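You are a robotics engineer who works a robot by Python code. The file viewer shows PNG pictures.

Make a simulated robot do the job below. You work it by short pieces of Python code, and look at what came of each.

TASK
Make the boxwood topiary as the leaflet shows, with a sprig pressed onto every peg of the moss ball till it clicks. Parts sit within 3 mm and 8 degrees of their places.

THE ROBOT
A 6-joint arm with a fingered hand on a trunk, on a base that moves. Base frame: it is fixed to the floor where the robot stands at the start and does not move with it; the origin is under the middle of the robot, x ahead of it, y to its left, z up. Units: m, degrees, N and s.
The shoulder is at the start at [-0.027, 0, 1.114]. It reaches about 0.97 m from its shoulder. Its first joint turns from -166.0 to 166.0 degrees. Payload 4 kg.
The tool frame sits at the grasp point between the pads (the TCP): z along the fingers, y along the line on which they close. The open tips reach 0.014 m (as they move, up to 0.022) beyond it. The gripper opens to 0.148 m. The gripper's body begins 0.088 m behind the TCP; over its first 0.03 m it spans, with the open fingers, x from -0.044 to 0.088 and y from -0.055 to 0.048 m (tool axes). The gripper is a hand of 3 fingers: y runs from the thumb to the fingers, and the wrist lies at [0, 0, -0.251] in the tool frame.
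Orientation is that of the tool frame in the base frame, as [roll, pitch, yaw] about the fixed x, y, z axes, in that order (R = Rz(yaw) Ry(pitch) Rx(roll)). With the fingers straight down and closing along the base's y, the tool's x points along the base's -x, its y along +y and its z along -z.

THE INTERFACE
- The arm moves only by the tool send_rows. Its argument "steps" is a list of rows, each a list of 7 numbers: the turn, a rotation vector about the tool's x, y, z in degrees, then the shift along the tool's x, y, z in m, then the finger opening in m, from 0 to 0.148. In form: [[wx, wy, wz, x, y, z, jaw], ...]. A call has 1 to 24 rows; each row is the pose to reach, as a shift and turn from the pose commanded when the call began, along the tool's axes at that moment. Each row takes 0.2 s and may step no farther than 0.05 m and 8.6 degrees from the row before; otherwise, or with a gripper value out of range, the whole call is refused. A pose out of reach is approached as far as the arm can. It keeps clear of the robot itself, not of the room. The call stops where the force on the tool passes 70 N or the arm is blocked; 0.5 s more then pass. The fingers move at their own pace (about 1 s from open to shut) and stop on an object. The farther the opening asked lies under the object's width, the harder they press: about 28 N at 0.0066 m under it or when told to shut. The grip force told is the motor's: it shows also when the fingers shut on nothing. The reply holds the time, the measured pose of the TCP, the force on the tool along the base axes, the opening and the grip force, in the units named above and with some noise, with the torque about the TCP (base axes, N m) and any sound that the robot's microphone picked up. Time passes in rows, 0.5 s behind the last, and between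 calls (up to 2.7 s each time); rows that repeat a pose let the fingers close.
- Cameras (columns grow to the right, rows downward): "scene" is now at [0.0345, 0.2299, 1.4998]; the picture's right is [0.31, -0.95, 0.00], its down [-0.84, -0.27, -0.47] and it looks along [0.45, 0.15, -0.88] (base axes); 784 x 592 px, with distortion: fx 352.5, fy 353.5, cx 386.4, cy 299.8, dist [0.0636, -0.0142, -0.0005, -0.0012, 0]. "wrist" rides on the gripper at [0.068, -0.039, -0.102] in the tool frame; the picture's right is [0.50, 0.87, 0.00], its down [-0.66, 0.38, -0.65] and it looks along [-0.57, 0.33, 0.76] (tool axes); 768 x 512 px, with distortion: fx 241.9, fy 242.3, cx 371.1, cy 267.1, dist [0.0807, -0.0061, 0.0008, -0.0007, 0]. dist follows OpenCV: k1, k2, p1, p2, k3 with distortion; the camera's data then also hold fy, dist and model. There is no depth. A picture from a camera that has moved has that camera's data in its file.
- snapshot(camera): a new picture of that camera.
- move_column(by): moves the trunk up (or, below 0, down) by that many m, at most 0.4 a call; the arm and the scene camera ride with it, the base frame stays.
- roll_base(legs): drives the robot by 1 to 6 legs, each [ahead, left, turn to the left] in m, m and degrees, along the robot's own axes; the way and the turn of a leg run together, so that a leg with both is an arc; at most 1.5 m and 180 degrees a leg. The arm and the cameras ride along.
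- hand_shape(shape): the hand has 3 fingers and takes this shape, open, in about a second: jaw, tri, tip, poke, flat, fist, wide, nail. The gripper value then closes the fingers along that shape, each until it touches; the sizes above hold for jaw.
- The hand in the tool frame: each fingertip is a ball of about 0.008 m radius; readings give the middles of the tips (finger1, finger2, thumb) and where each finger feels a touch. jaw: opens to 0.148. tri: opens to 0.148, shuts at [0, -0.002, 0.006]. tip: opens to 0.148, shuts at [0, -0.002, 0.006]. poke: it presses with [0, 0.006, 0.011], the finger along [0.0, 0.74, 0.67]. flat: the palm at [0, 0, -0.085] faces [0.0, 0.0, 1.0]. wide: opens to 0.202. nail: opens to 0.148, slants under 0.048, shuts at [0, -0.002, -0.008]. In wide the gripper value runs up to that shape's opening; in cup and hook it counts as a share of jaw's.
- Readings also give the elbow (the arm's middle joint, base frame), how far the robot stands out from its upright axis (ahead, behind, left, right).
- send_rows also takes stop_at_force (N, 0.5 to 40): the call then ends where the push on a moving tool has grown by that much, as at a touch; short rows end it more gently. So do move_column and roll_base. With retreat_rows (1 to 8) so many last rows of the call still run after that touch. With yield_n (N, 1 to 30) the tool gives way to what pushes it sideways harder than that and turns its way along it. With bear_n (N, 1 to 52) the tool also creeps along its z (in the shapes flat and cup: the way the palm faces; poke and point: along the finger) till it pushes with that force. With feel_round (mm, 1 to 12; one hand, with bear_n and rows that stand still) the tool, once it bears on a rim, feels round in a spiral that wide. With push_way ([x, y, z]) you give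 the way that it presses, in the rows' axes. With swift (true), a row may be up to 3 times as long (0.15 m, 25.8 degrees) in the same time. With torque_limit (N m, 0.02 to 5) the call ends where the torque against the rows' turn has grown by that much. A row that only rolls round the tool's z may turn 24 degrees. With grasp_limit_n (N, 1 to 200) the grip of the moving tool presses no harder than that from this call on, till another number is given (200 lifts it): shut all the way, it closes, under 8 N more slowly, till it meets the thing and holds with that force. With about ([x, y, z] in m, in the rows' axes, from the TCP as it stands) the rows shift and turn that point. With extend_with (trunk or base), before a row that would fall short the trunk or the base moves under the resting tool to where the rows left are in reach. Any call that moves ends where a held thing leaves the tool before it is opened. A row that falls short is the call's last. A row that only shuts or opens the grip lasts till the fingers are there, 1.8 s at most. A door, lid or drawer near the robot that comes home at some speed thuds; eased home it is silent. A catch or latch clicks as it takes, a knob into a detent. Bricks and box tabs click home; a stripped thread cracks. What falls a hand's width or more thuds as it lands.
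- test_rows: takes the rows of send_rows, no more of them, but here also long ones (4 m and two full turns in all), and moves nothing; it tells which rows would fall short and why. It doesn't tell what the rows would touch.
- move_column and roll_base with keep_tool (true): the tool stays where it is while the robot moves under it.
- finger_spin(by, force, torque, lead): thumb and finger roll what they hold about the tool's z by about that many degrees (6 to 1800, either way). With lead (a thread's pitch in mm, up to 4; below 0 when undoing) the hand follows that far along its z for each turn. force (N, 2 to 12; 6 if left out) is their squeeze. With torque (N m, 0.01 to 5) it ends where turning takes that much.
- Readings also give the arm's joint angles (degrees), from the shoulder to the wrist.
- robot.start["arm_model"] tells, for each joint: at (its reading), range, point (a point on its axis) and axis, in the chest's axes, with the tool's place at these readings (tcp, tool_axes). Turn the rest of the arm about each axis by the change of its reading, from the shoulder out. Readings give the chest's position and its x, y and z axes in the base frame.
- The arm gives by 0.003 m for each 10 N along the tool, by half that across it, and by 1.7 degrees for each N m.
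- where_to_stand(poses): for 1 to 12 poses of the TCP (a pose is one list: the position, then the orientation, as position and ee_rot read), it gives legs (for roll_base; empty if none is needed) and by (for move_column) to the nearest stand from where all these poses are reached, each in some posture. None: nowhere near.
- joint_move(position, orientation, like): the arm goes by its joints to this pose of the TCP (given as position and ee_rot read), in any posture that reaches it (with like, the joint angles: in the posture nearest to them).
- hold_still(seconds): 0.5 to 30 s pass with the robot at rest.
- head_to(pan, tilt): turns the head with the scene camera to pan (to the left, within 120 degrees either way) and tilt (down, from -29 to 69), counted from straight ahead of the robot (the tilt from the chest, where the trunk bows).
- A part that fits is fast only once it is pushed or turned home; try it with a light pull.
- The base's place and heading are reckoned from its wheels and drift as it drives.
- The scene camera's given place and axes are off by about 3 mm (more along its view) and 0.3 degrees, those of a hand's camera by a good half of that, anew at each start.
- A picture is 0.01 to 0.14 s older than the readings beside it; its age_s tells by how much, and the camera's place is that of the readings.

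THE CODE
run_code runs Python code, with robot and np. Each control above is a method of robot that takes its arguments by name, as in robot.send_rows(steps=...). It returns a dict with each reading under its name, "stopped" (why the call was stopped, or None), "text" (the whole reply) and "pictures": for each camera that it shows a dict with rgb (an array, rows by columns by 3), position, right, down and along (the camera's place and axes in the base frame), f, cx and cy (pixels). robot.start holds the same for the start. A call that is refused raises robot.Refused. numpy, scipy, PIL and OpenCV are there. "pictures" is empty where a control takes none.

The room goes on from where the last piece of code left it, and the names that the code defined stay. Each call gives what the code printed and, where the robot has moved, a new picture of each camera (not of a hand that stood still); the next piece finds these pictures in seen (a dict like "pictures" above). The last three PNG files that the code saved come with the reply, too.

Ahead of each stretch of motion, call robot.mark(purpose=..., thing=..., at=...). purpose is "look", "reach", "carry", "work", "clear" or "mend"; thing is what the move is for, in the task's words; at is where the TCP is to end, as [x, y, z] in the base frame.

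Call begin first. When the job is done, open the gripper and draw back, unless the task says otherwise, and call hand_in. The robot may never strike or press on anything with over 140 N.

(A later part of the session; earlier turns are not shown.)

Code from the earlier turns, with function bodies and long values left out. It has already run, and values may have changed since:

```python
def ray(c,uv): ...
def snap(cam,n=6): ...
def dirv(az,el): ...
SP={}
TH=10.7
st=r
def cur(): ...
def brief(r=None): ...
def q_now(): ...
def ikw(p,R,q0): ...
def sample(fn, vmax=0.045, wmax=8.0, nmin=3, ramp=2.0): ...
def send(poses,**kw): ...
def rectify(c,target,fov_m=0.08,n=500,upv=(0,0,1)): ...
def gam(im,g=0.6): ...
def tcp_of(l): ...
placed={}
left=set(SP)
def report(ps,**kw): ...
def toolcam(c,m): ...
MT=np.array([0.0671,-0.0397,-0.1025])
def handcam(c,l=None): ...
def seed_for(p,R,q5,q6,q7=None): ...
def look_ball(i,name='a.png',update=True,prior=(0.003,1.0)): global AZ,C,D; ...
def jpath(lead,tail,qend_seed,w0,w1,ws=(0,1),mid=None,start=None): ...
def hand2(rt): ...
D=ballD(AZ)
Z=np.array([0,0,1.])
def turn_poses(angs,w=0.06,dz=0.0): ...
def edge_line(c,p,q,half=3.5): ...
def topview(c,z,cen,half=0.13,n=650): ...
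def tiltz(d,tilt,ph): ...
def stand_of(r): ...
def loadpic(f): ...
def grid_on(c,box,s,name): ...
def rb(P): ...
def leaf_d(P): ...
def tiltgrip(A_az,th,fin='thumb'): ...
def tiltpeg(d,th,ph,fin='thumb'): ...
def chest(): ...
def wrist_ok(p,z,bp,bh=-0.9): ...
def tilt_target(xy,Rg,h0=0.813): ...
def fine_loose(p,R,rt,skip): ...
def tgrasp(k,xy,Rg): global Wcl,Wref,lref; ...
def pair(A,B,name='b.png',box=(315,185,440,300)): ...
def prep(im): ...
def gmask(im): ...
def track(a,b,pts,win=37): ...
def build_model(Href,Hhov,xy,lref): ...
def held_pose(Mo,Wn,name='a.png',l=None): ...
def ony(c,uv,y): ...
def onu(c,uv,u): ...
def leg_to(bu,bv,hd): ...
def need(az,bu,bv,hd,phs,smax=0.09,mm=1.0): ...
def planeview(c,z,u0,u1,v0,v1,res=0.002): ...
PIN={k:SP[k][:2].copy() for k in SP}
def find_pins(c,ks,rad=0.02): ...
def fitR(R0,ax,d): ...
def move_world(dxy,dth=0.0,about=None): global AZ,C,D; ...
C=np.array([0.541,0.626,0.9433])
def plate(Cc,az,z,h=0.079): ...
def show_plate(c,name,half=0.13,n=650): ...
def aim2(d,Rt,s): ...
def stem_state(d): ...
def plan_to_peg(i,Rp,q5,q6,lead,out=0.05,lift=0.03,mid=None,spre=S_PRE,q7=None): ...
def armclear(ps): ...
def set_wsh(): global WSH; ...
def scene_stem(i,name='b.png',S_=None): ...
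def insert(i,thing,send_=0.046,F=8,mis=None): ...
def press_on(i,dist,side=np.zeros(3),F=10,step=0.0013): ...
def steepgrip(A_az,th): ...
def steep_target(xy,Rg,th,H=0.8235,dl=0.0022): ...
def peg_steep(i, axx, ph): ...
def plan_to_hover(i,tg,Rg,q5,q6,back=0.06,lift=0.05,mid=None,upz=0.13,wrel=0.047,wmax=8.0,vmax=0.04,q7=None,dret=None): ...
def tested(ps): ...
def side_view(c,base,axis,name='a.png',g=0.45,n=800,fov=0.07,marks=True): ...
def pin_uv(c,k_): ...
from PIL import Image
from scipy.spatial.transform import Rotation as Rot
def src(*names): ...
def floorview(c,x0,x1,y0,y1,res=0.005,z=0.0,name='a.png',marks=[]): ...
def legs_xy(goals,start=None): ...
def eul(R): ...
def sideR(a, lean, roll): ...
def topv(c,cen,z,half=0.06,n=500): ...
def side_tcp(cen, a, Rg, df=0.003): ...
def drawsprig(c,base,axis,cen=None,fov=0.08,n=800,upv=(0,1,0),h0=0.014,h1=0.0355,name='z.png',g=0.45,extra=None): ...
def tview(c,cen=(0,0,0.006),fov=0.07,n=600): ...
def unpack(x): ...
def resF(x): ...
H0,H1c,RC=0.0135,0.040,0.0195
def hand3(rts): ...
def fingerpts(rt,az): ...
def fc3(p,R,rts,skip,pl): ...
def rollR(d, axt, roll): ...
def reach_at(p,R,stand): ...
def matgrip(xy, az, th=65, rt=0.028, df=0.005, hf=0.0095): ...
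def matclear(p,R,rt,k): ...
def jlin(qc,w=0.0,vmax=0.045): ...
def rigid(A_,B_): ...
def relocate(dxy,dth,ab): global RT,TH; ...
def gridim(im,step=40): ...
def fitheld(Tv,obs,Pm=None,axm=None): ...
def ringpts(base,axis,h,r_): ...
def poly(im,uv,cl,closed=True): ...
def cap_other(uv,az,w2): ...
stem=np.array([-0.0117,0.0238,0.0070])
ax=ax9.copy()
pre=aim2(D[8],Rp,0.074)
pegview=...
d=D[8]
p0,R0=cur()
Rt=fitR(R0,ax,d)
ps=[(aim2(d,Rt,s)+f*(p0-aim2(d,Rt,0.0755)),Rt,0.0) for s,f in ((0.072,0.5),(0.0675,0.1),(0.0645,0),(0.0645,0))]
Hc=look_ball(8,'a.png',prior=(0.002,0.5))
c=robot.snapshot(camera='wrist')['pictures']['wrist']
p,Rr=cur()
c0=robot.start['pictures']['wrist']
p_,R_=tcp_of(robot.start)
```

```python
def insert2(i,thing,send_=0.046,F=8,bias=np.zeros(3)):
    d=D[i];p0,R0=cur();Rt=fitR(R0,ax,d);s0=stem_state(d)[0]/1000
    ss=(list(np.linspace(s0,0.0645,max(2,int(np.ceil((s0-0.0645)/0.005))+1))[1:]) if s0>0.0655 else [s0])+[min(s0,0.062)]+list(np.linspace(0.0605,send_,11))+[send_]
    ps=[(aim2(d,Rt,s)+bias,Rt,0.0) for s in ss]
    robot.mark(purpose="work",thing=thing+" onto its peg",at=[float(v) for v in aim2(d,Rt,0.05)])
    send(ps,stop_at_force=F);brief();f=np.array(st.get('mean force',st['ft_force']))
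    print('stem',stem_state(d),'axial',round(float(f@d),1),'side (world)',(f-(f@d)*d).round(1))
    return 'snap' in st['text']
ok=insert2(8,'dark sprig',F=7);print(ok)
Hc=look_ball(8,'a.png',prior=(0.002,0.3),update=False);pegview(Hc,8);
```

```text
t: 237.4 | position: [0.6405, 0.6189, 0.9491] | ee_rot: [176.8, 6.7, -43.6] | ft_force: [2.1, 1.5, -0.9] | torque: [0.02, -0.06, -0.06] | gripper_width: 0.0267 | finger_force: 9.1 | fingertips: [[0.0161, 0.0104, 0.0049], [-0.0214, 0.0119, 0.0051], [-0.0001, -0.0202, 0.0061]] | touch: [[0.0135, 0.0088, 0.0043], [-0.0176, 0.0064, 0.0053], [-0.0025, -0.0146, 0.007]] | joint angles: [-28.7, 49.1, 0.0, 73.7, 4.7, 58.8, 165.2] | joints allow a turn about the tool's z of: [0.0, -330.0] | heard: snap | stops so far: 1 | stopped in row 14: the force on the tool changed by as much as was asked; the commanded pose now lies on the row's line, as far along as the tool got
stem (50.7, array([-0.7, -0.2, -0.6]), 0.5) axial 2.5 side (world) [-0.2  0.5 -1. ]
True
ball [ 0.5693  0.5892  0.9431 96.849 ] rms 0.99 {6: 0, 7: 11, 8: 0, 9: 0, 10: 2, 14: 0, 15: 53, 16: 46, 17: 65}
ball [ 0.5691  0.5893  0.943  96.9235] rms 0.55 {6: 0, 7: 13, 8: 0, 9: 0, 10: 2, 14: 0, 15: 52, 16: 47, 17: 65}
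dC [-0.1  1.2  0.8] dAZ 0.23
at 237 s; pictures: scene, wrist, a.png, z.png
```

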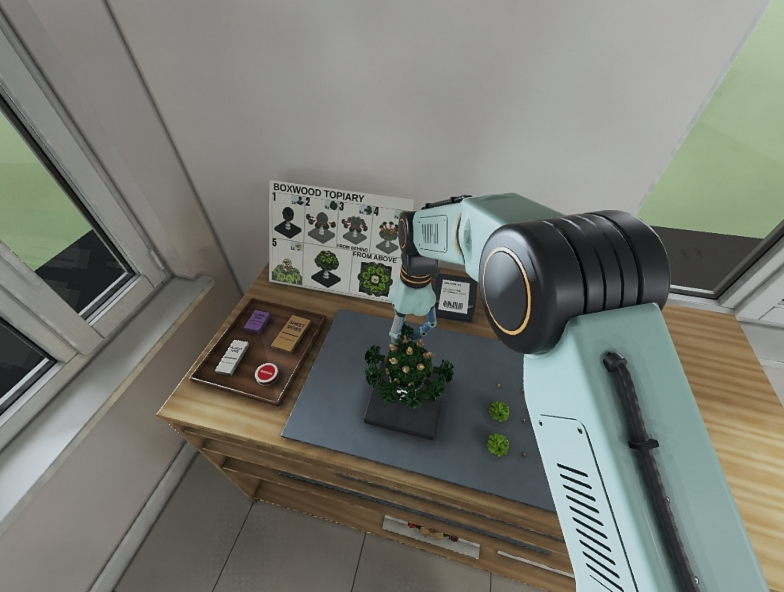

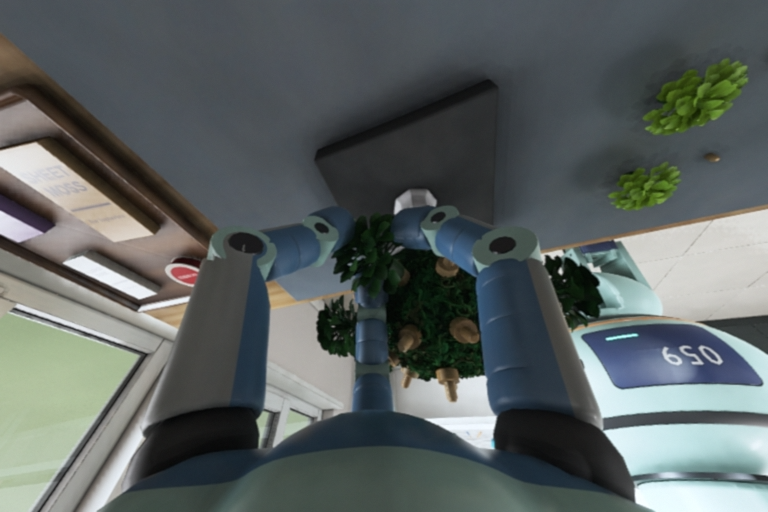

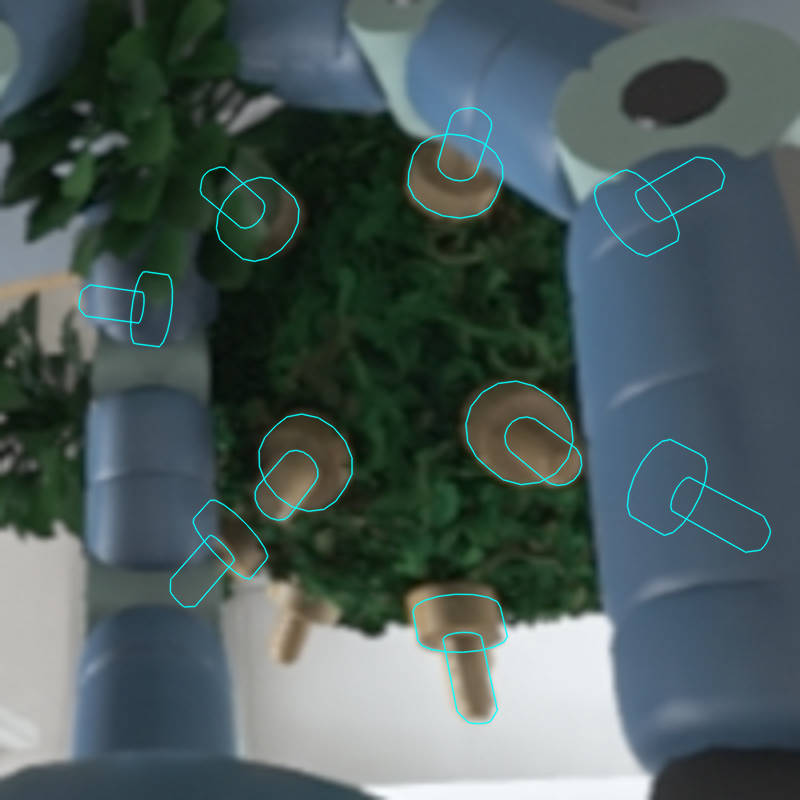

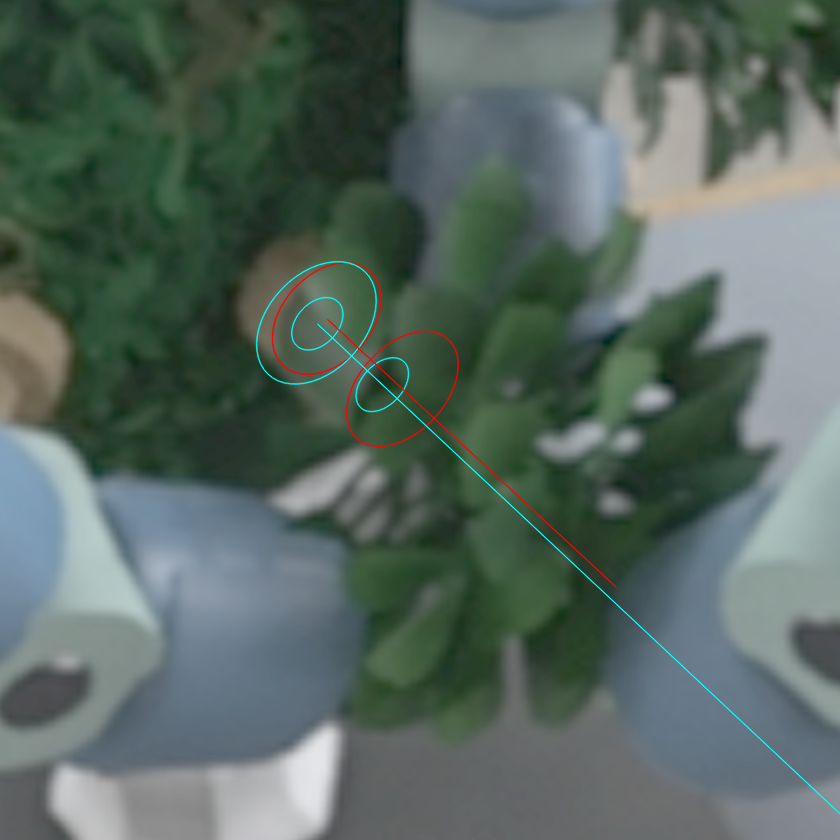

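```python
placed[8]=C+0.073*D[8]
p0,R0=cur();a_=R0@ax;hup=-R0[:,2]-a_*(-R0[:,2]@a_);hup/=np.linalg.norm(hup)
pl={k:v for k,v in placed.items()}
for rt in (0.029,0.030,0.031):
    print(rt,[fc3(p0+s*hup,R0,(rt,)*3,8,pl) for s in (0,0.015,0.03,0.045)])
RZ120=Rot.from_euler('z',120,degrees=True).as_matrix()
th=65
a2=np.array([0,-np.sin(np.radians(th)),-np.cos(np.radians(th))]);h2=np.array([0,np.cos(np.radians(th)),-np.sin(np.radians(th))]);s2_=np.array([0,0.014,0.006])-0.0095*a2-0.005*h2
for k,azs in (((1,5),(255,262,270)),((0,5),(250,255,262))):
  for az in azs:
    pg,Rg=matgrip(SP[k][:2],az);h=dirv(az+TH,0)
    print(k,az,np.min([matclear(pg+s*h+0.001*Z,Rg,0.032,k) for s in (0,0.015,0.03,0.045)],0),seed_for(pg,Rg,80,90).round(0),seed_for(pg+0.04*h+0.01*Z,Rg,80,90).round(0),ikw(pg+0.04*h+0.01*Z,Rg,seed_for(pg+0.04*h+0.01*Z,Rg,80,90))[1].round(4))
R7p=rollR(D[7],a2,-55);p7=C+0.05*D[7]-R7p@s2_;print('peg7',seed_for(p7,R7p,80,70).round(0))
```

```text
0.029 [{'peg': (np.float64(4.9), 16), 'core': (np.float64(29.4), 0), 'ball': np.float64(1.1)}, {'peg': (np.float64(2.8), 16), 'core': (np.float64(35.1), 0), 'ball': np.float64(4.7)}, {'peg': (np.float64(1.7), 16), 'core': (np.float64(42.0), 0), 'ball': np.float64(11.2)}, {'peg': (np.float64(5.5), 16), 'core': (np.float64(50.4), 0), 'ball': np.float64(19.5)}]
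0.03 [{'peg': (np.float64(4.4), 9), 'core': (np.float64(29.0), 0), 'ball': np.float64(0.6)}, {'peg': (np.float64(3.0), 16), 'core': (np.float64(34.4), 0), 'ball': np.float64(4.3)}, {'peg': (np.float64(1.5), 16), 'core': (np.float64(41.4), 0), 'ball': np.float64(10.8)}, {'peg': (np.float64(5.2), 16), 'core': (np.float64(49.7), 0), 'ball': np.float64(19.2)}]
0.031 [{'peg': (np.float64(3.6), 9), 'core': (np.float64(28.5), 0), 'ball': np.float64(0.1)}, {'peg': (np.float64(3.2), 16), 'core': (np.float64(33.6), 0), 'ball': np.float64(3.9)}, {'peg': (np.float64(1.4), 16), 'core': (np.float64(40.7), 0), 'ball': np.float64(10.4)}, {'peg': (np.float64(5.0), 16), 'core': (np.float64(49.1), 0), 'ball': np.float64(18.8)}]
(1, 5) 255 [ 8.7 23.2  1.7] [45. 79. 66. 52. 86. 26.] [48. 80. 60. 50. 90. 28.] 0.0
(1, 5) 262 [14.7 29.   1.7] [44. 82. 58. 48. 91. 28.] [47. 84. 49. 46. 97. 31.] 0.0
(1, 5) 270 [17.5 31.3  1.7] [42. 85. 48. 43. 98. 29.] [ 44.  91.  33.  43. 106.  34.] 0.0
(0, 5) 250 [ 2.7 17.3  1.7] [41. 83. 53. 59. 86. 36.] [45. 85. 47. 56. 90. 38.] 0.0
(0, 5) 255 [ 7.5 21.8  1.7] [41. 87. 45. 56. 91. 38.] [44. 90. 35. 54. 97. 42.] 0.0
(0, 5) 262 [13.3 27.5  1.7] [ 39.  94.  28.  52. 100.  43.] [ 42.  94.  25.  50. 104.  43.] 0.0133
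peg7 [ -5.  52.  90.  66.  66. 142.]
at 237 s; pictures: none, as the robot has not moved
```

```python
k=(1,5);AZG=262
pg,Rg=matgrip(SP[k][:2],AZG,hf=0.0105);hv=pg-0.04*Rg[:,2]+0.004*Z
sd=np.cross(Z,D[8])
p1=p0+0.03*hup+0.0015*sd+0.001*D[8];q1,e=ikw(p1,R0,q_now())
fn=jpath([(p1+0.05*hup,R0),(p1+0.11*hup-0.03*sd,R0)],[(hv+0.13*Z-0.02*Rg[:,2],Rg),(hv+0.03*Z-0.02*Rg[:,2],Rg),(hv,Rg)],seed_for(hv,Rg,48,95),0.044,0.060,ws=(0.3,0.9),start=(p1,R0,q1))
ps=[(p0,R0,0.044),(p0+0.004*hup,R0,0.044),(p0+0.015*hup+0.001*sd,R0,0.044),(p1,R0,0.044)]+sample(fn,vmax=0.046,wmax=8.3,ramp=1.5)
print(len(ps));report(ps,skip=k);print(armclear(ps).min(0))
```

```text
21
[[-29  49  74   5  59 165   0 -14   0 214 145]
 [-29  49  74   5  59 165   0 -13   0 216 149]
 [-29  48  74   5  60 165   0  -9   1 223 160]
 [-29  46  73   5  62 165   0  -3  10 232 175]
 [-28  45  73   5  64 165   0   6  22 241 192]
 [-25  43  74   6  67 160   0  18  40 237 213]
 [-20  41  75   9  71 150   0  37  65 218 219]
 [-15  41  77  12  75 140   0  66  64 197 217]
 [ -9  42  78  15  78 130   0  91  81 181 211]
 [ -2  43  78  18  81 119   0 122 101 168 202]
 [  4  45  78  22  83 109   0 156 131 160 190]
 [ 11  48  78  25  86  99   0 194 167 143 177]
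 [ 17  51  77  28  88  88   0 232 205 128 163]
 [ 23  54  75  31  90  79   0 269 242 112 148]
 [ 29  58  73  34  92  70   0 305 278  96 132]
 [ 34  61  70  37  94  61   0 339 313  81 116]
 [ 38  65  67  39  95  53   0 372 346  67 101]
 [ 42  70  63  42  97  45   0 403 378  57  85]
 [ 45  75  58  44  98  37   0 432 406  45  64]
 [ 47  80  54  46  97  31   0 449 422  31  37]
 [ 46  82  53  46  96  30   0 447 420  27  20]]
[168. 126.  51.]
at 237 s; pictures: none, as the robot has not moved
```

```python
if tested(ps):
    robot.mark(purpose="reach",thing="dark sprig",at=[float(v) for v in pg])
    send(ps,grasp_limit_n=3);brief()
    Hh1=handcam(snap('wrist',6));Lh1=dict(st)
    pp=find_pins(Hh1,[j for j in PIN if j not in left]);print({j:((v-PIN[j])*1000).round(1) for j,v in pp.items()})
    drawsprig(Hh1,np.r_[SP[k][:2],0.7889],Z,upv=Z,h0=H0,h1=H1c,fov=0.09);
```

```text
every row is in reach
t: 242.6 | position: [0.6425, 0.0607, 0.8399] | ee_rot: [-115.1, -0.2, -0.6] | ft_force: [0.1, 0.5, -0.8] | torque: [-0.01, -0.03, 0.01] | gripper_width: 0.0597 | finger_force: 0.1 | fingertips: [[0.0328, 0.0183, 0.0056], [-0.033, 0.0194, 0.006], [0.0, -0.0377, 0.0063]] | joint angles: [46.2, 81.7, 0.0, 52.1, 45.9, 96.7, 30.7] | joints allow a turn about the tool's z of: [140.0, -200.0] | stops so far: 1
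{(2, 1): array([-2.3,  6.6]), (2, 4): array([-2.3,  3.3])}
at 243 s; pictures: scene, wrist, z.png
```

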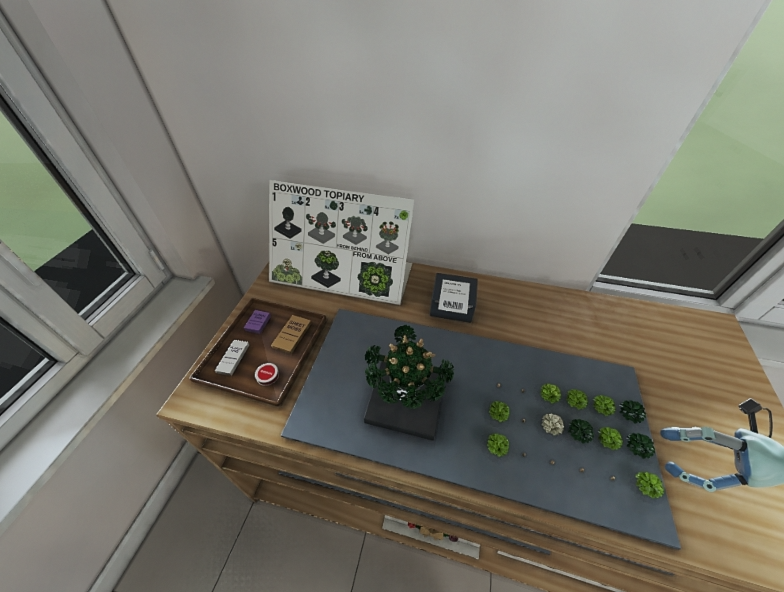

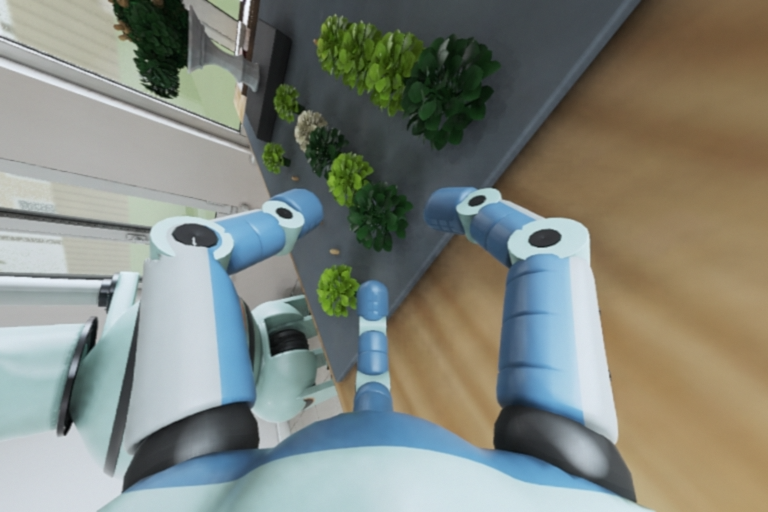

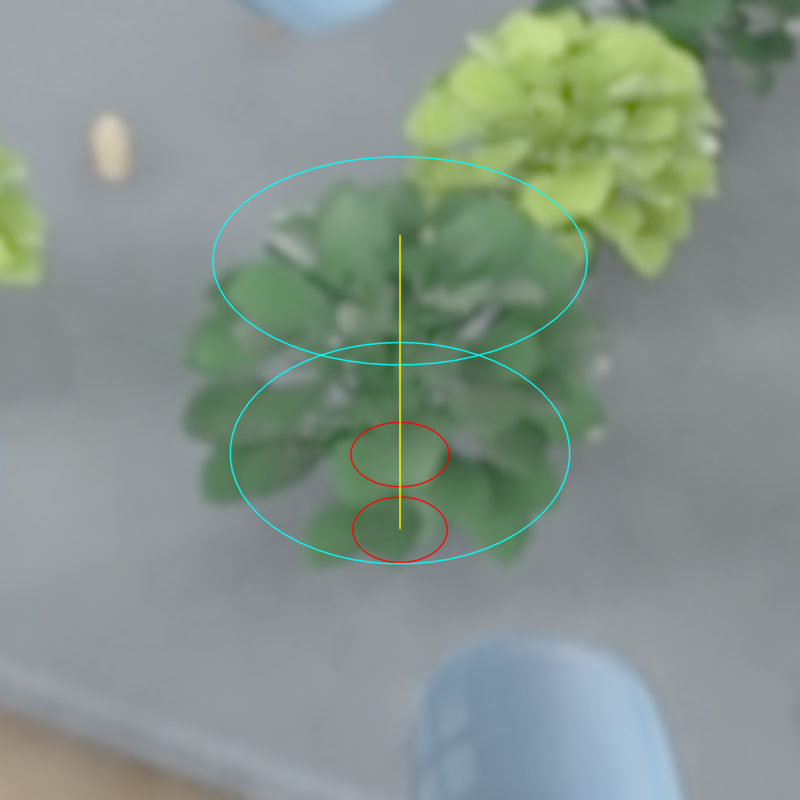

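```python
p0,R0=cur();zt=Rg[:,2]
ps=[(pg-0.028*zt+0.004*Z,Rg,0.060),(pg-0.014*zt+0.004*Z,Rg,0.058),(pg-0.004*zt+0.004*Z,Rg,0.054),(pg+0.003*Z,Rg,0.050)]+[(pg+dz*Z,Rg,0.050) for dz in (0.0018,0.0006,-0.0004,-0.0014,-0.0024,-0.003)]
send(ps,stop_at_force=2.5);brief()
p,Rr=cur();print('rel',((p-pg)*1000).round(1),'tips z',[(p+Rr@np.array(t))[2].round(4) for t in st['fingertips']])
Hh2=handcam(snap('wrist',6));Lh2=dict(st)
drawsprig(Hh2,np.r_[SP[k][:2],0.7889],Z,upv=Z,h0=H0,h1=H1c,fov=0.09);
sc=snap('scene',6);drawsprig(sc,np.r_[SP[k][:2],0.7889],Z,upv=Z,h0=H0,h1=H1c,fov=0.14,name='y.png');
```

```text
t: 245.9 | position: [0.6385, 0.0979, 0.8159] | ee_rot: [-115.2, -0.1, -0.7] | ft_force: [-0.2, 0.0, 1.2] | torque: [0.02, 0.05, 0.0] | gripper_width: 0.0502 | finger_force: 0.0 | fingertips: [[0.0284, 0.017, 0.0064], [-0.0285, 0.0171, 0.0058], [-0.0001, -0.0322, 0.0046]] | joint angles: [43.7, 80.7, 0.0, 59.6, 47.5, 90.8, 27.3] | joints allow a turn about the tool's z of: [140.0, -200.0] | stops so far: 1 | stopped in row 9: the force on the tool changed by as much as was asked; the commanded pose now lies on the row's line, as far along as the tool got
rel [-1.2 -0.3  1.3] tips z [np.float64(0.7978), np.float64(0.7979), np.float64(0.8431)]
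at 246 s; pictures: scene, wrist, z.png, y.png
```

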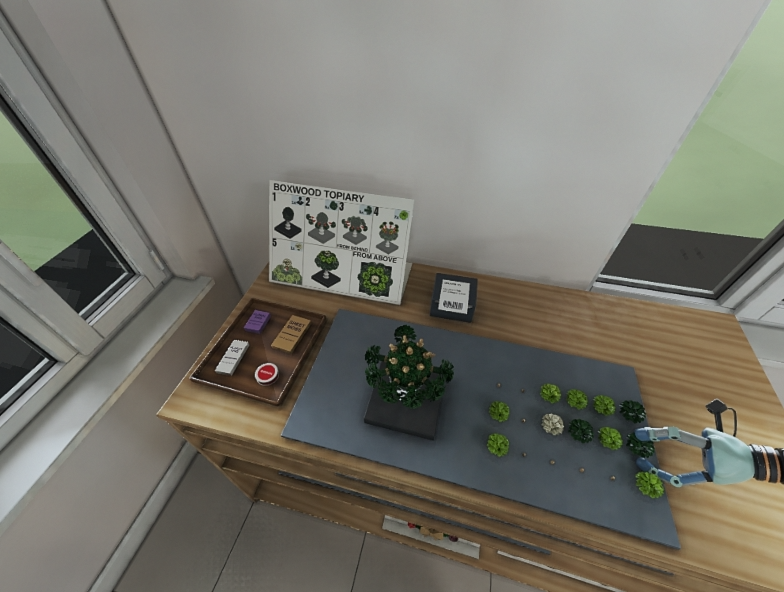

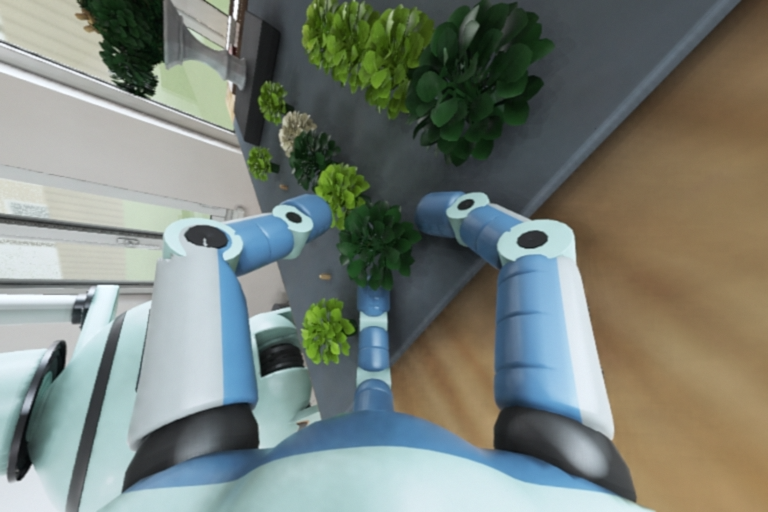

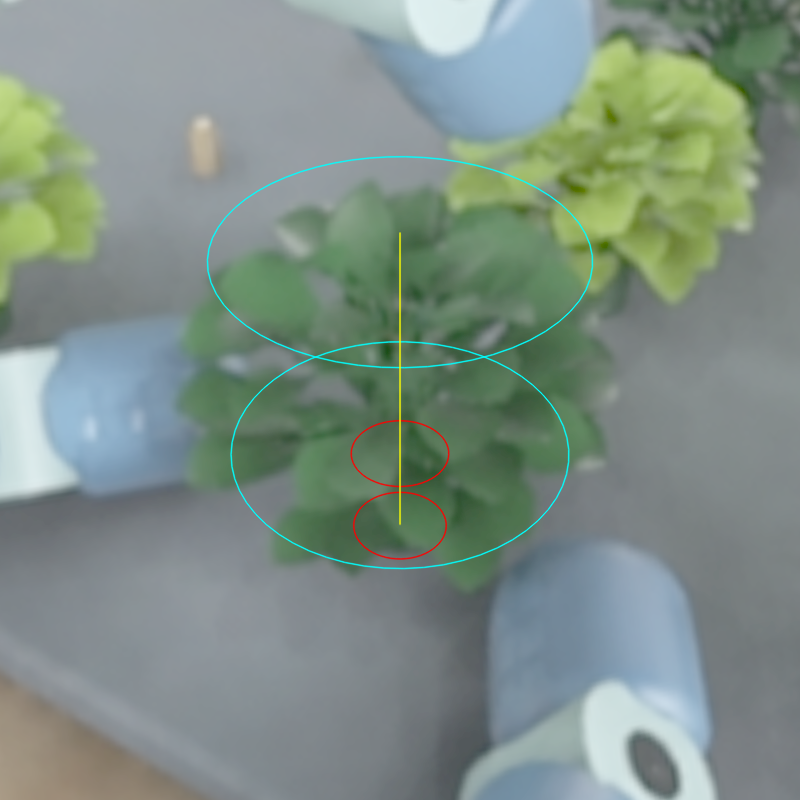

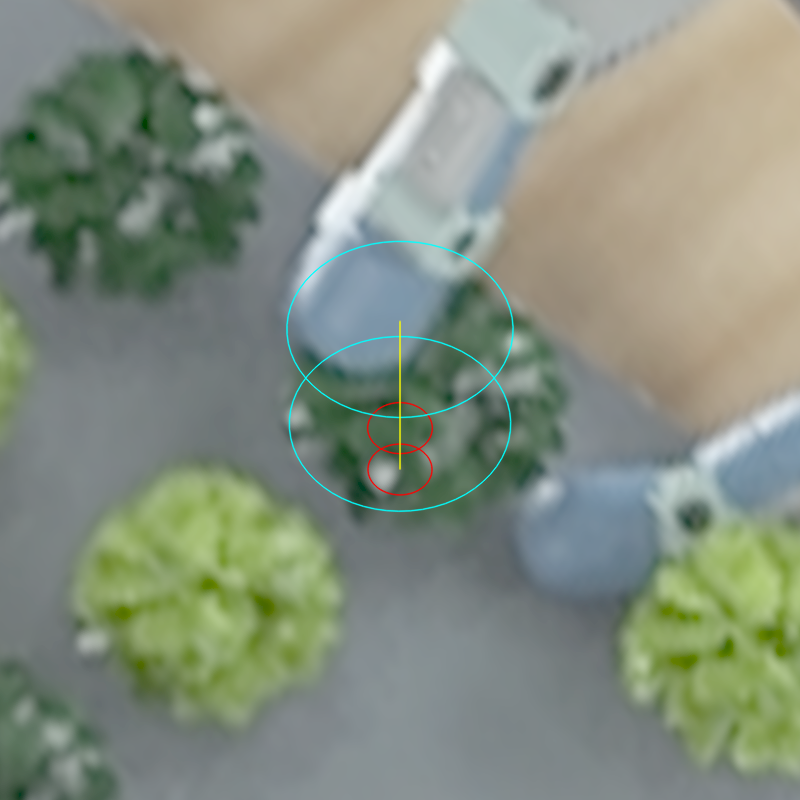

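```python
p0,R0=cur();dx=np.array([0.0007,0,0])
ps=[(p0+dx,R0,0.0),(p0+dx-0.0006*Z,R0,0.0)]+[(p0+dx-0.0012*Z,R0,0.0)]*4
send(ps,grasp_limit_n=3);brief();left.discard(k)
Hh3=handcam(snap('wrist',6));Lh3=dict(st)
base=np.r_[SP[k][:2],0.7889]
def touch_hr(base,axis,l=None):
    l=l or st;p,Rr=tcp_of(l)
    for tc,tp in zip(l['touch'],l['fingertips']):
        if tc is None or len(tc)!=3: print('   none');continue
        v=p+Rr@tc-base;h=v@axis;w=p+Rr@tp-base;print('   touch h,r',round(h*1000,1),round(np.linalg.norm(v-h*axis)*1000,1),' tip h,r',round(w@axis*1000,1),round(np.linalg.norm(w-(w@axis)*axis)*1000,1))
if 'touch' in st: touch_hr(base,Z)
drawsprig(Hh3,base,Z,upv=Z,h0=H0,h1=H1c,fov=0.09);
```

```text
t: 247.8 | position: [0.6409, 0.098, 0.8162] | ee_rot: [-115.1, -0.1, -0.7] | ft_force: [0.8, 0.9, 1.9] | mean force: [0.93, 0.88, 1.13] | torque: [0.03, 0.02, -0.03] | gripper_width: 0.0322 | finger_force: 3.3 | fingertips: [[0.0196, 0.0113, 0.0057], [-0.0207, 0.0104, 0.0049], [-0.0005, -0.025, 0.006]] | touch: [[0.0162, 0.0068, 0.0062], [-0.0176, 0.0047, 0.0057], [0.0008, -0.0188, 0.006]] | joint angles: [43.6, 80.8, 0.0, 59.4, 47.6, 90.9, 27.4] | joints allow a turn about the tool's z of: [140.0, -200.0] | stops so far: 1
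   touch h,r 18.5 17.5  tip h,r 14.7 21.2
   touch h,r 20.6 16.5  tip h,r 15.8 20.1
   touch h,r 41.8 8.9  tip h,r 47.4 11.3
at 248 s; pictures: scene, wrist, z.png
```

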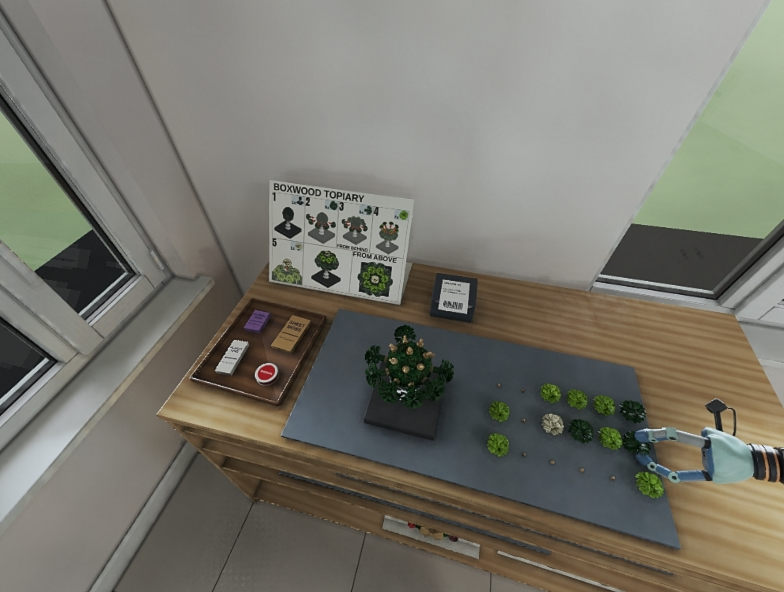

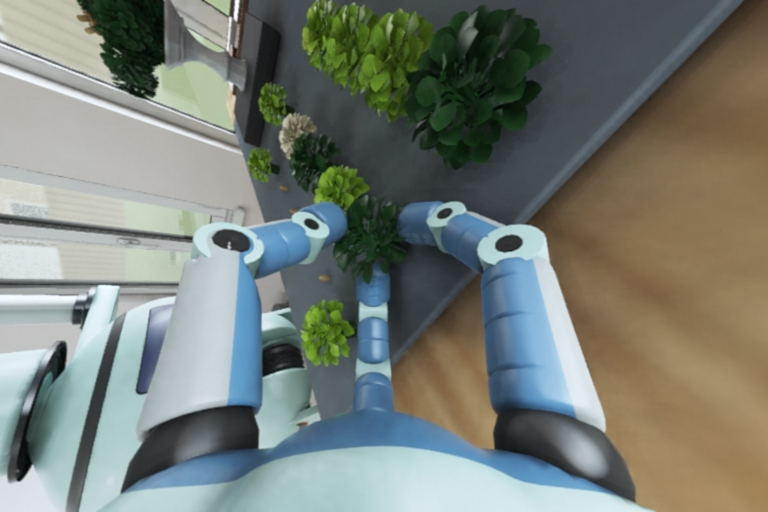

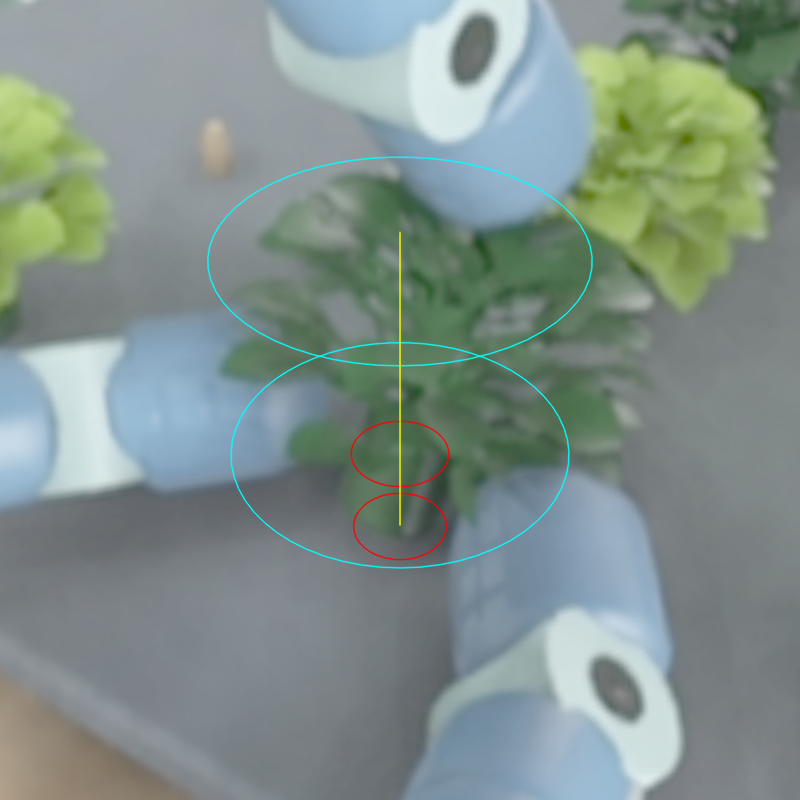

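```python
p0,R0=cur()
ps=[(p0+h*Z,R0,0.0) for h in (0.002,0.005,0.009,0.014,0.019,0.022,0.022)]
R7p=rollR(D[7],np.array([0,-1.,0]),-55)
robot.mark(purpose="carry",thing="dark sprig to a rear peg of the lower ring",at=[float(v) for v in C+0.095*D[7]])
send(ps,grasp_limit_n=5);brief()
Hh4=handcam(snap('wrist',8));Lh4=dict(st)
ims=[]
for c in (Hh2,Hh3,Hh4):
    im,T,U=tview(c,fov=0.064,n=640);ims.append(gridim(gam(im,0.5)))
Image.fromarray(np.hstack(ims[1:])).save('z.png');Tv,Uv=T,U
sc=snap('scene',8);p,Rr=cur();im,T,U=rectify(sc,p,0.11,700);Image.fromarray(gam(im,0.5)).save('y.png')
```

```text
t: 249.4 | position: [0.6397, 0.0981, 0.8393] | ee_rot: [-115.2, -0.1, -0.7] | ft_force: [-0.5, -0.1, 0.8] | torque: [-0.02, 0.01, -0.01] | gripper_width: 0.0309 | finger_force: 5.3 | fingertips: [[0.0192, 0.0111, 0.0061], [-0.0197, 0.0115, 0.0058], [-0.0002, -0.0238, 0.0054]] | touch: [[0.0161, 0.0064, 0.007], [-0.0185, 0.0054, 0.0059], [-0.0003, -0.0187, 0.0063]] | joint angles: [43.7, 77.5, 0.0, 62.4, 47.5, 91.1, 27.5] | joints allow a turn about the tool's z of: [140.0, -200.0] | stops so far: 1
at 249 s; pictures: scene, wrist, z.png, y.png
```

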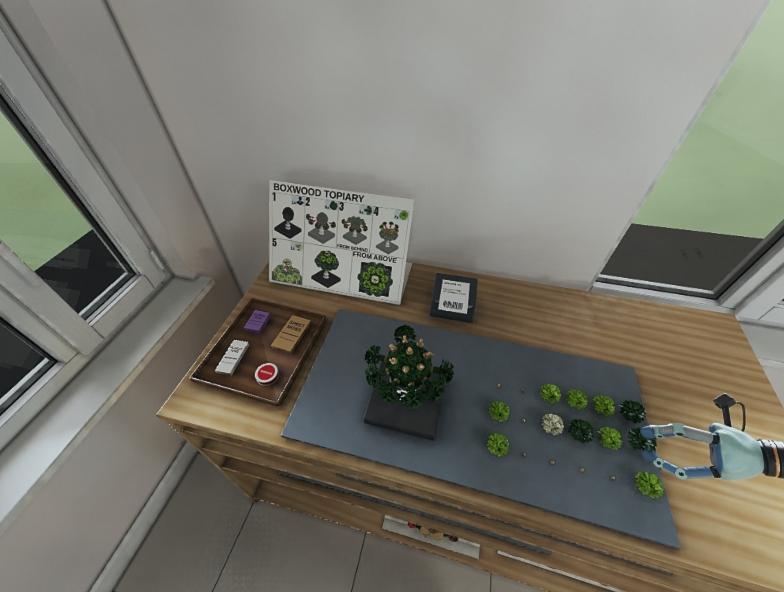

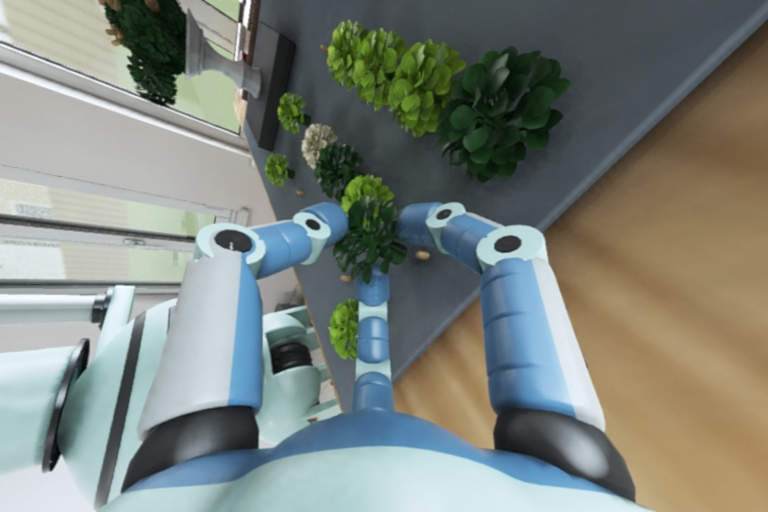

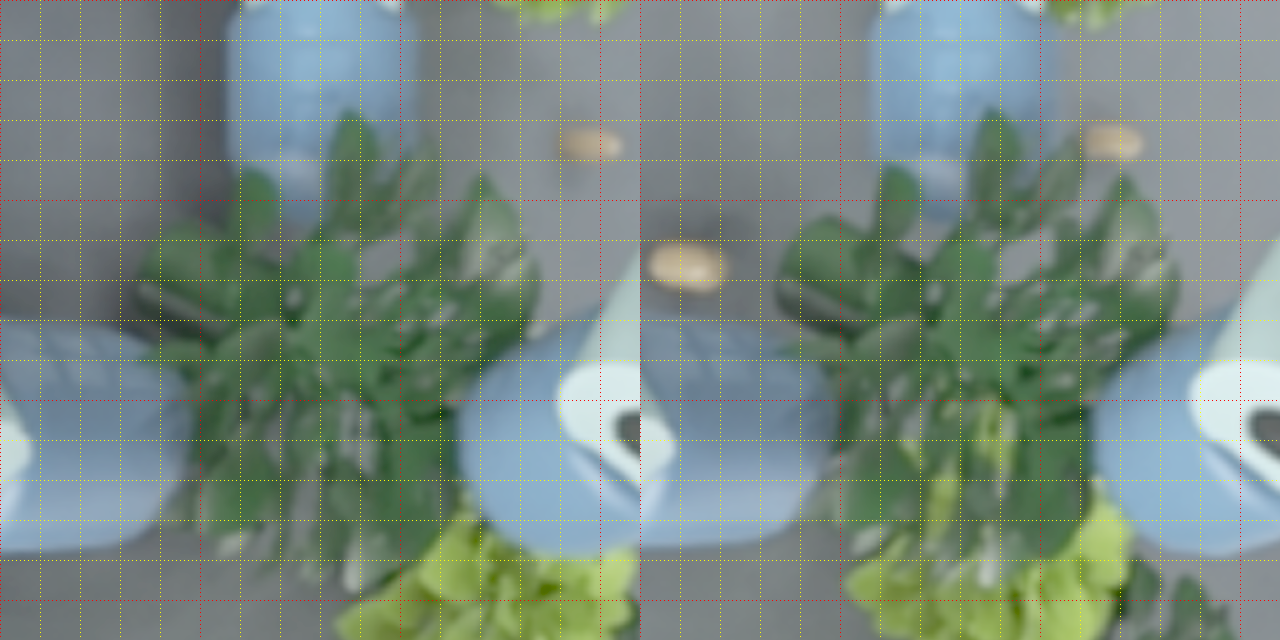

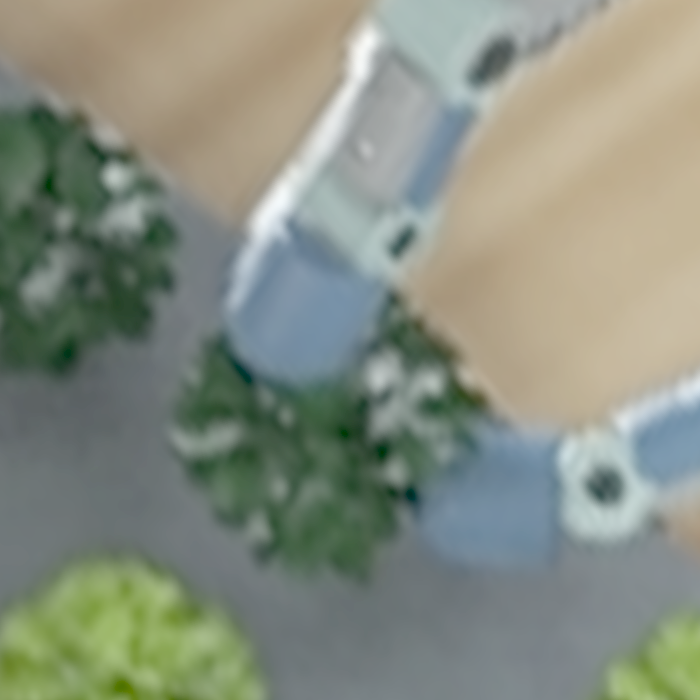

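```python
tW=toolcam(Hh4,MT);dr=np.ravel(ray(tW,Uv(182,272)))
for L_ in (0.140,0.143,0.146,0.149,0.152): print(((tW['position']+L_*dr)*1000).round(1))
cenv=base+0.02*Z
ims=[];UU=[];TT=[];views=[Hh1,Hh2,Hh3]
for c in views:
    im,T,U=rectify(c,cenv,0.064,640,upv=Z);ims.append(gridim(gam(im,0.5)));UU.append(U);TT.append(T)
Image.fromarray(np.hstack(ims[:2])).save('a.png')
im,T,U=rectify(Hh4,cenv+0.023*Z,0.064,640,upv=Z);UU.append(U);TT.append(T)
Image.fromarray(np.hstack([ims[2],gridim(gam(im,0.5))])).save('b.png')
```

```text
[ 1.  16.1  7.6]
[-0.4 17.2 10. ]
[-1.8 18.4 12.3]
[-3.2 19.6 14.7]
[-4.6 20.8 17.1]
at 249 s; pictures: a.png, b.png
```

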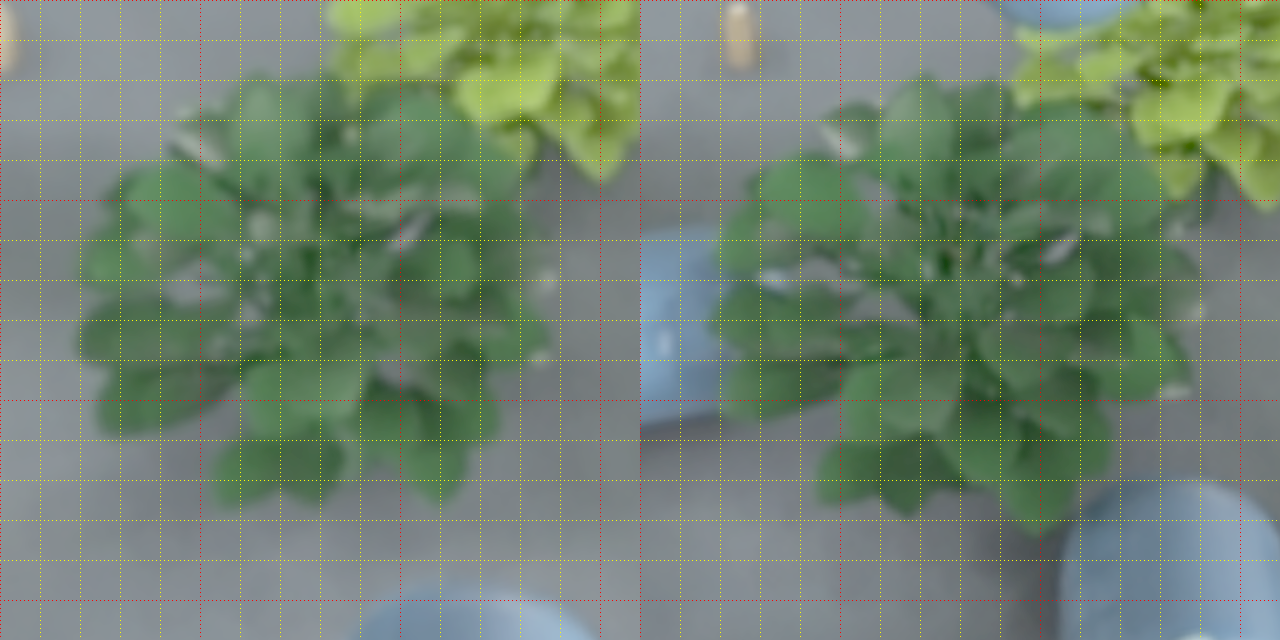

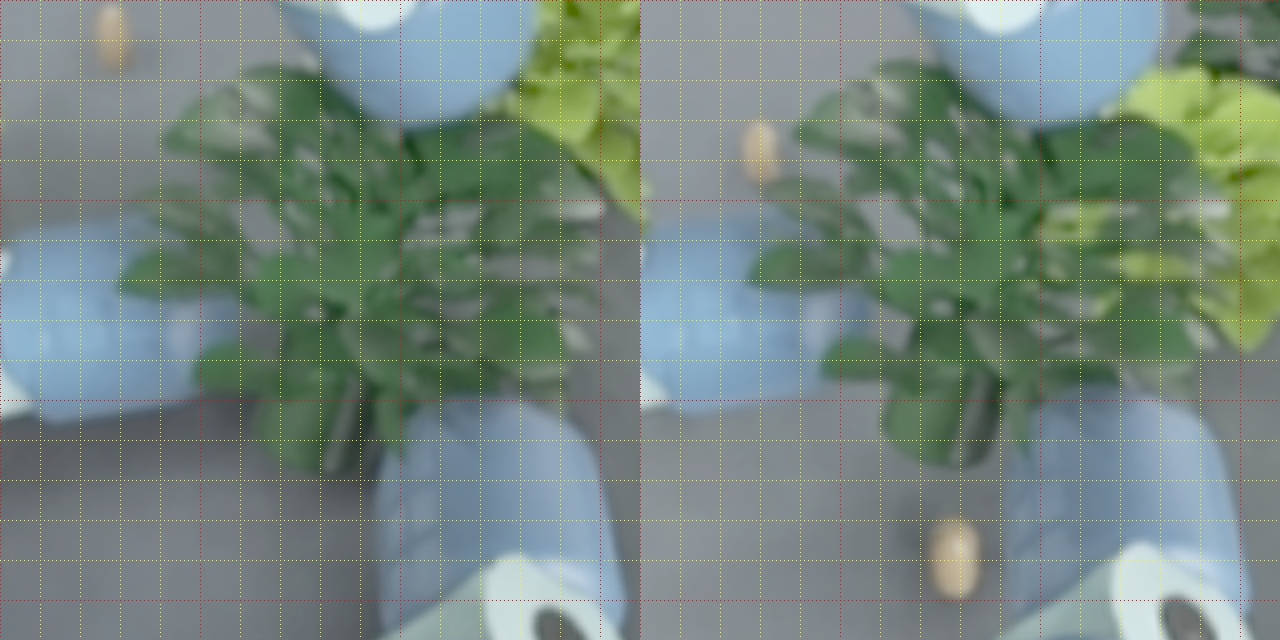

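```python
stem=np.array([-0.001,0.0203,0.0123]);ax=np.array([-0.02,-1,0.03]);ax/=np.linalg.norm(ax)
def heldview(c,stem,ax,name='z.png',g=0.5):
    im,T,U=tview(c,cen=stem+0.012*ax,fov=0.06,n=840);im=gam(im,g).copy()
    for h in (0,0.012): poly(im,T(ringpts(stem,ax,h,0.0057)),(255,0,0))
    for h in (H0,H1c): poly(im,T(ringpts(stem,ax,h,RC)),(0,255,255))
    poly(im,T(np.array([stem,stem+0.04*ax])),(255,255,0),False)
    if name: Image.fromarray(im).save(name)
    return im,T,U
heldview(Hh4,stem,ax);
for roll in (-100,-90,-80,-70,-65,-60,-55,-50,-40,-30,-20,-10,0):
    Rp=rollR(D[7],ax,roll);p=aim2(D[7],Rp,0.05)
    q=seed_for(p,Rp,60,50)
    f=lambda d_:{k_:(float(v[0]),v[1]) if isinstance(v,tuple) else float(v) for k_,v in d_.items()}
    print(roll,f(fc3(p,Rp,(0.0228,)*3,7,placed)),'open',f(fc3(p,Rp,(0.028,)*3,7,placed)),q.round(0))
```

```text
-100 {'peg': (10.3, 6), 'core': (10.4, 5), 'ball': 6.4} open {'peg': (10.3, 15), 'core': (11.6, 5), 'ball': 5.9} [ -3.  70. 103. 111.  99.  92.]
-90 {'peg': (11.2, 15), 'core': (19.4, 5), 'ball': 6.4} open {'peg': (7.7, 15), 'core': (20.8, 5), 'ball': 5.9} [ -2.  63. 109. 111.  88.  93.]
-80 {'peg': (8.5, 15), 'core': (13.8, 5), 'ball': 6.4} open {'peg': (5.4, 15), 'core': (15.1, 5), 'ball': 5.9} [ -3.  56. 113. 110.  77.  96.]
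-70 {'peg': (3.8, 15), 'core': (3.8, 5), 'ball': 6.4} open {'peg': (0.9, 15), 'core': (4.7, 5), 'ball': 5.9} [ -4.  49. 116. 110.  66.  99.]
-65 {'peg': (0.7, 15), 'core': (-1.3, 5), 'ball': 6.4} open {'peg': (-1.6, 15), 'core': (-0.8, 5), 'ball': 5.9} [ -5.  46. 116. 109.  60. 102.]
-60 {'peg': (-1.8, 15), 'core': (-6.2, 5), 'ball': 6.4} open {'peg': (-3.3, 15), 'core': (-6.2, 5), 'ball': 5.9} [ -7.  44. 117. 107.  54. 105.]
-55 {'peg': (-2.9, 15), 'core': (-10.3, 5), 'ball': 6.4} open {'peg': (-3.6, 15), 'core': (-11.0, 5), 'ball': 5.9} [ -8.  41. 116. 105.  48. 109.]
-50 {'peg': (-2.9, 15), 'core': (-12.9, 5), 'ball': 6.4} open {'peg': (-2.5, 15), 'core': (-14.6, 5), 'ball': 5.9} [-10.  39. 116. 101.  42. 115.]
-40 {'peg': (-6.0, 6), 'core': (-11.0, 5), 'ball': 6.4} open {'peg': (-5.9, 6), 'core': (-13.4, 5), 'ball': 5.9} [-14.  36. 114.  88.  31. 130.]
-30 {'peg': (-4.7, 6), 'core': (-2.3, 5), 'ball': 6.4} open {'peg': (-7.5, 6), 'core': (-4.1, 5), 'ball': 5.9} [-18.  34. 110.  63.  24. 159.]
-20 {'peg': (-0.3, 6), 'core': (1.5, 8), 'ball': 6.4} open {'peg': (-4.2, 6), 'core': (-0.8, 8), 'ball': 5.9} [ -22.   35.  105.   29.   25. -166.]
-10 {'peg': (3.9, 16), 'core': (-2.0, 8), 'ball': 6.4} open {'peg': (-0.4, 6), 'core': (-4.3, 8), 'ball': 5.9} [ -25.   36.   98.    6.   33. -141.]
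0 {'peg': (5.2, 16), 'core': (-5.3, 8), 'ball': 6.4} open {'peg': (2.5, 8), 'core': (-6.4, 8), 'ball': 5.9} [ -29.   40.   90.   -7.   44. -128.]
at 249 s; pictures: z.png
```

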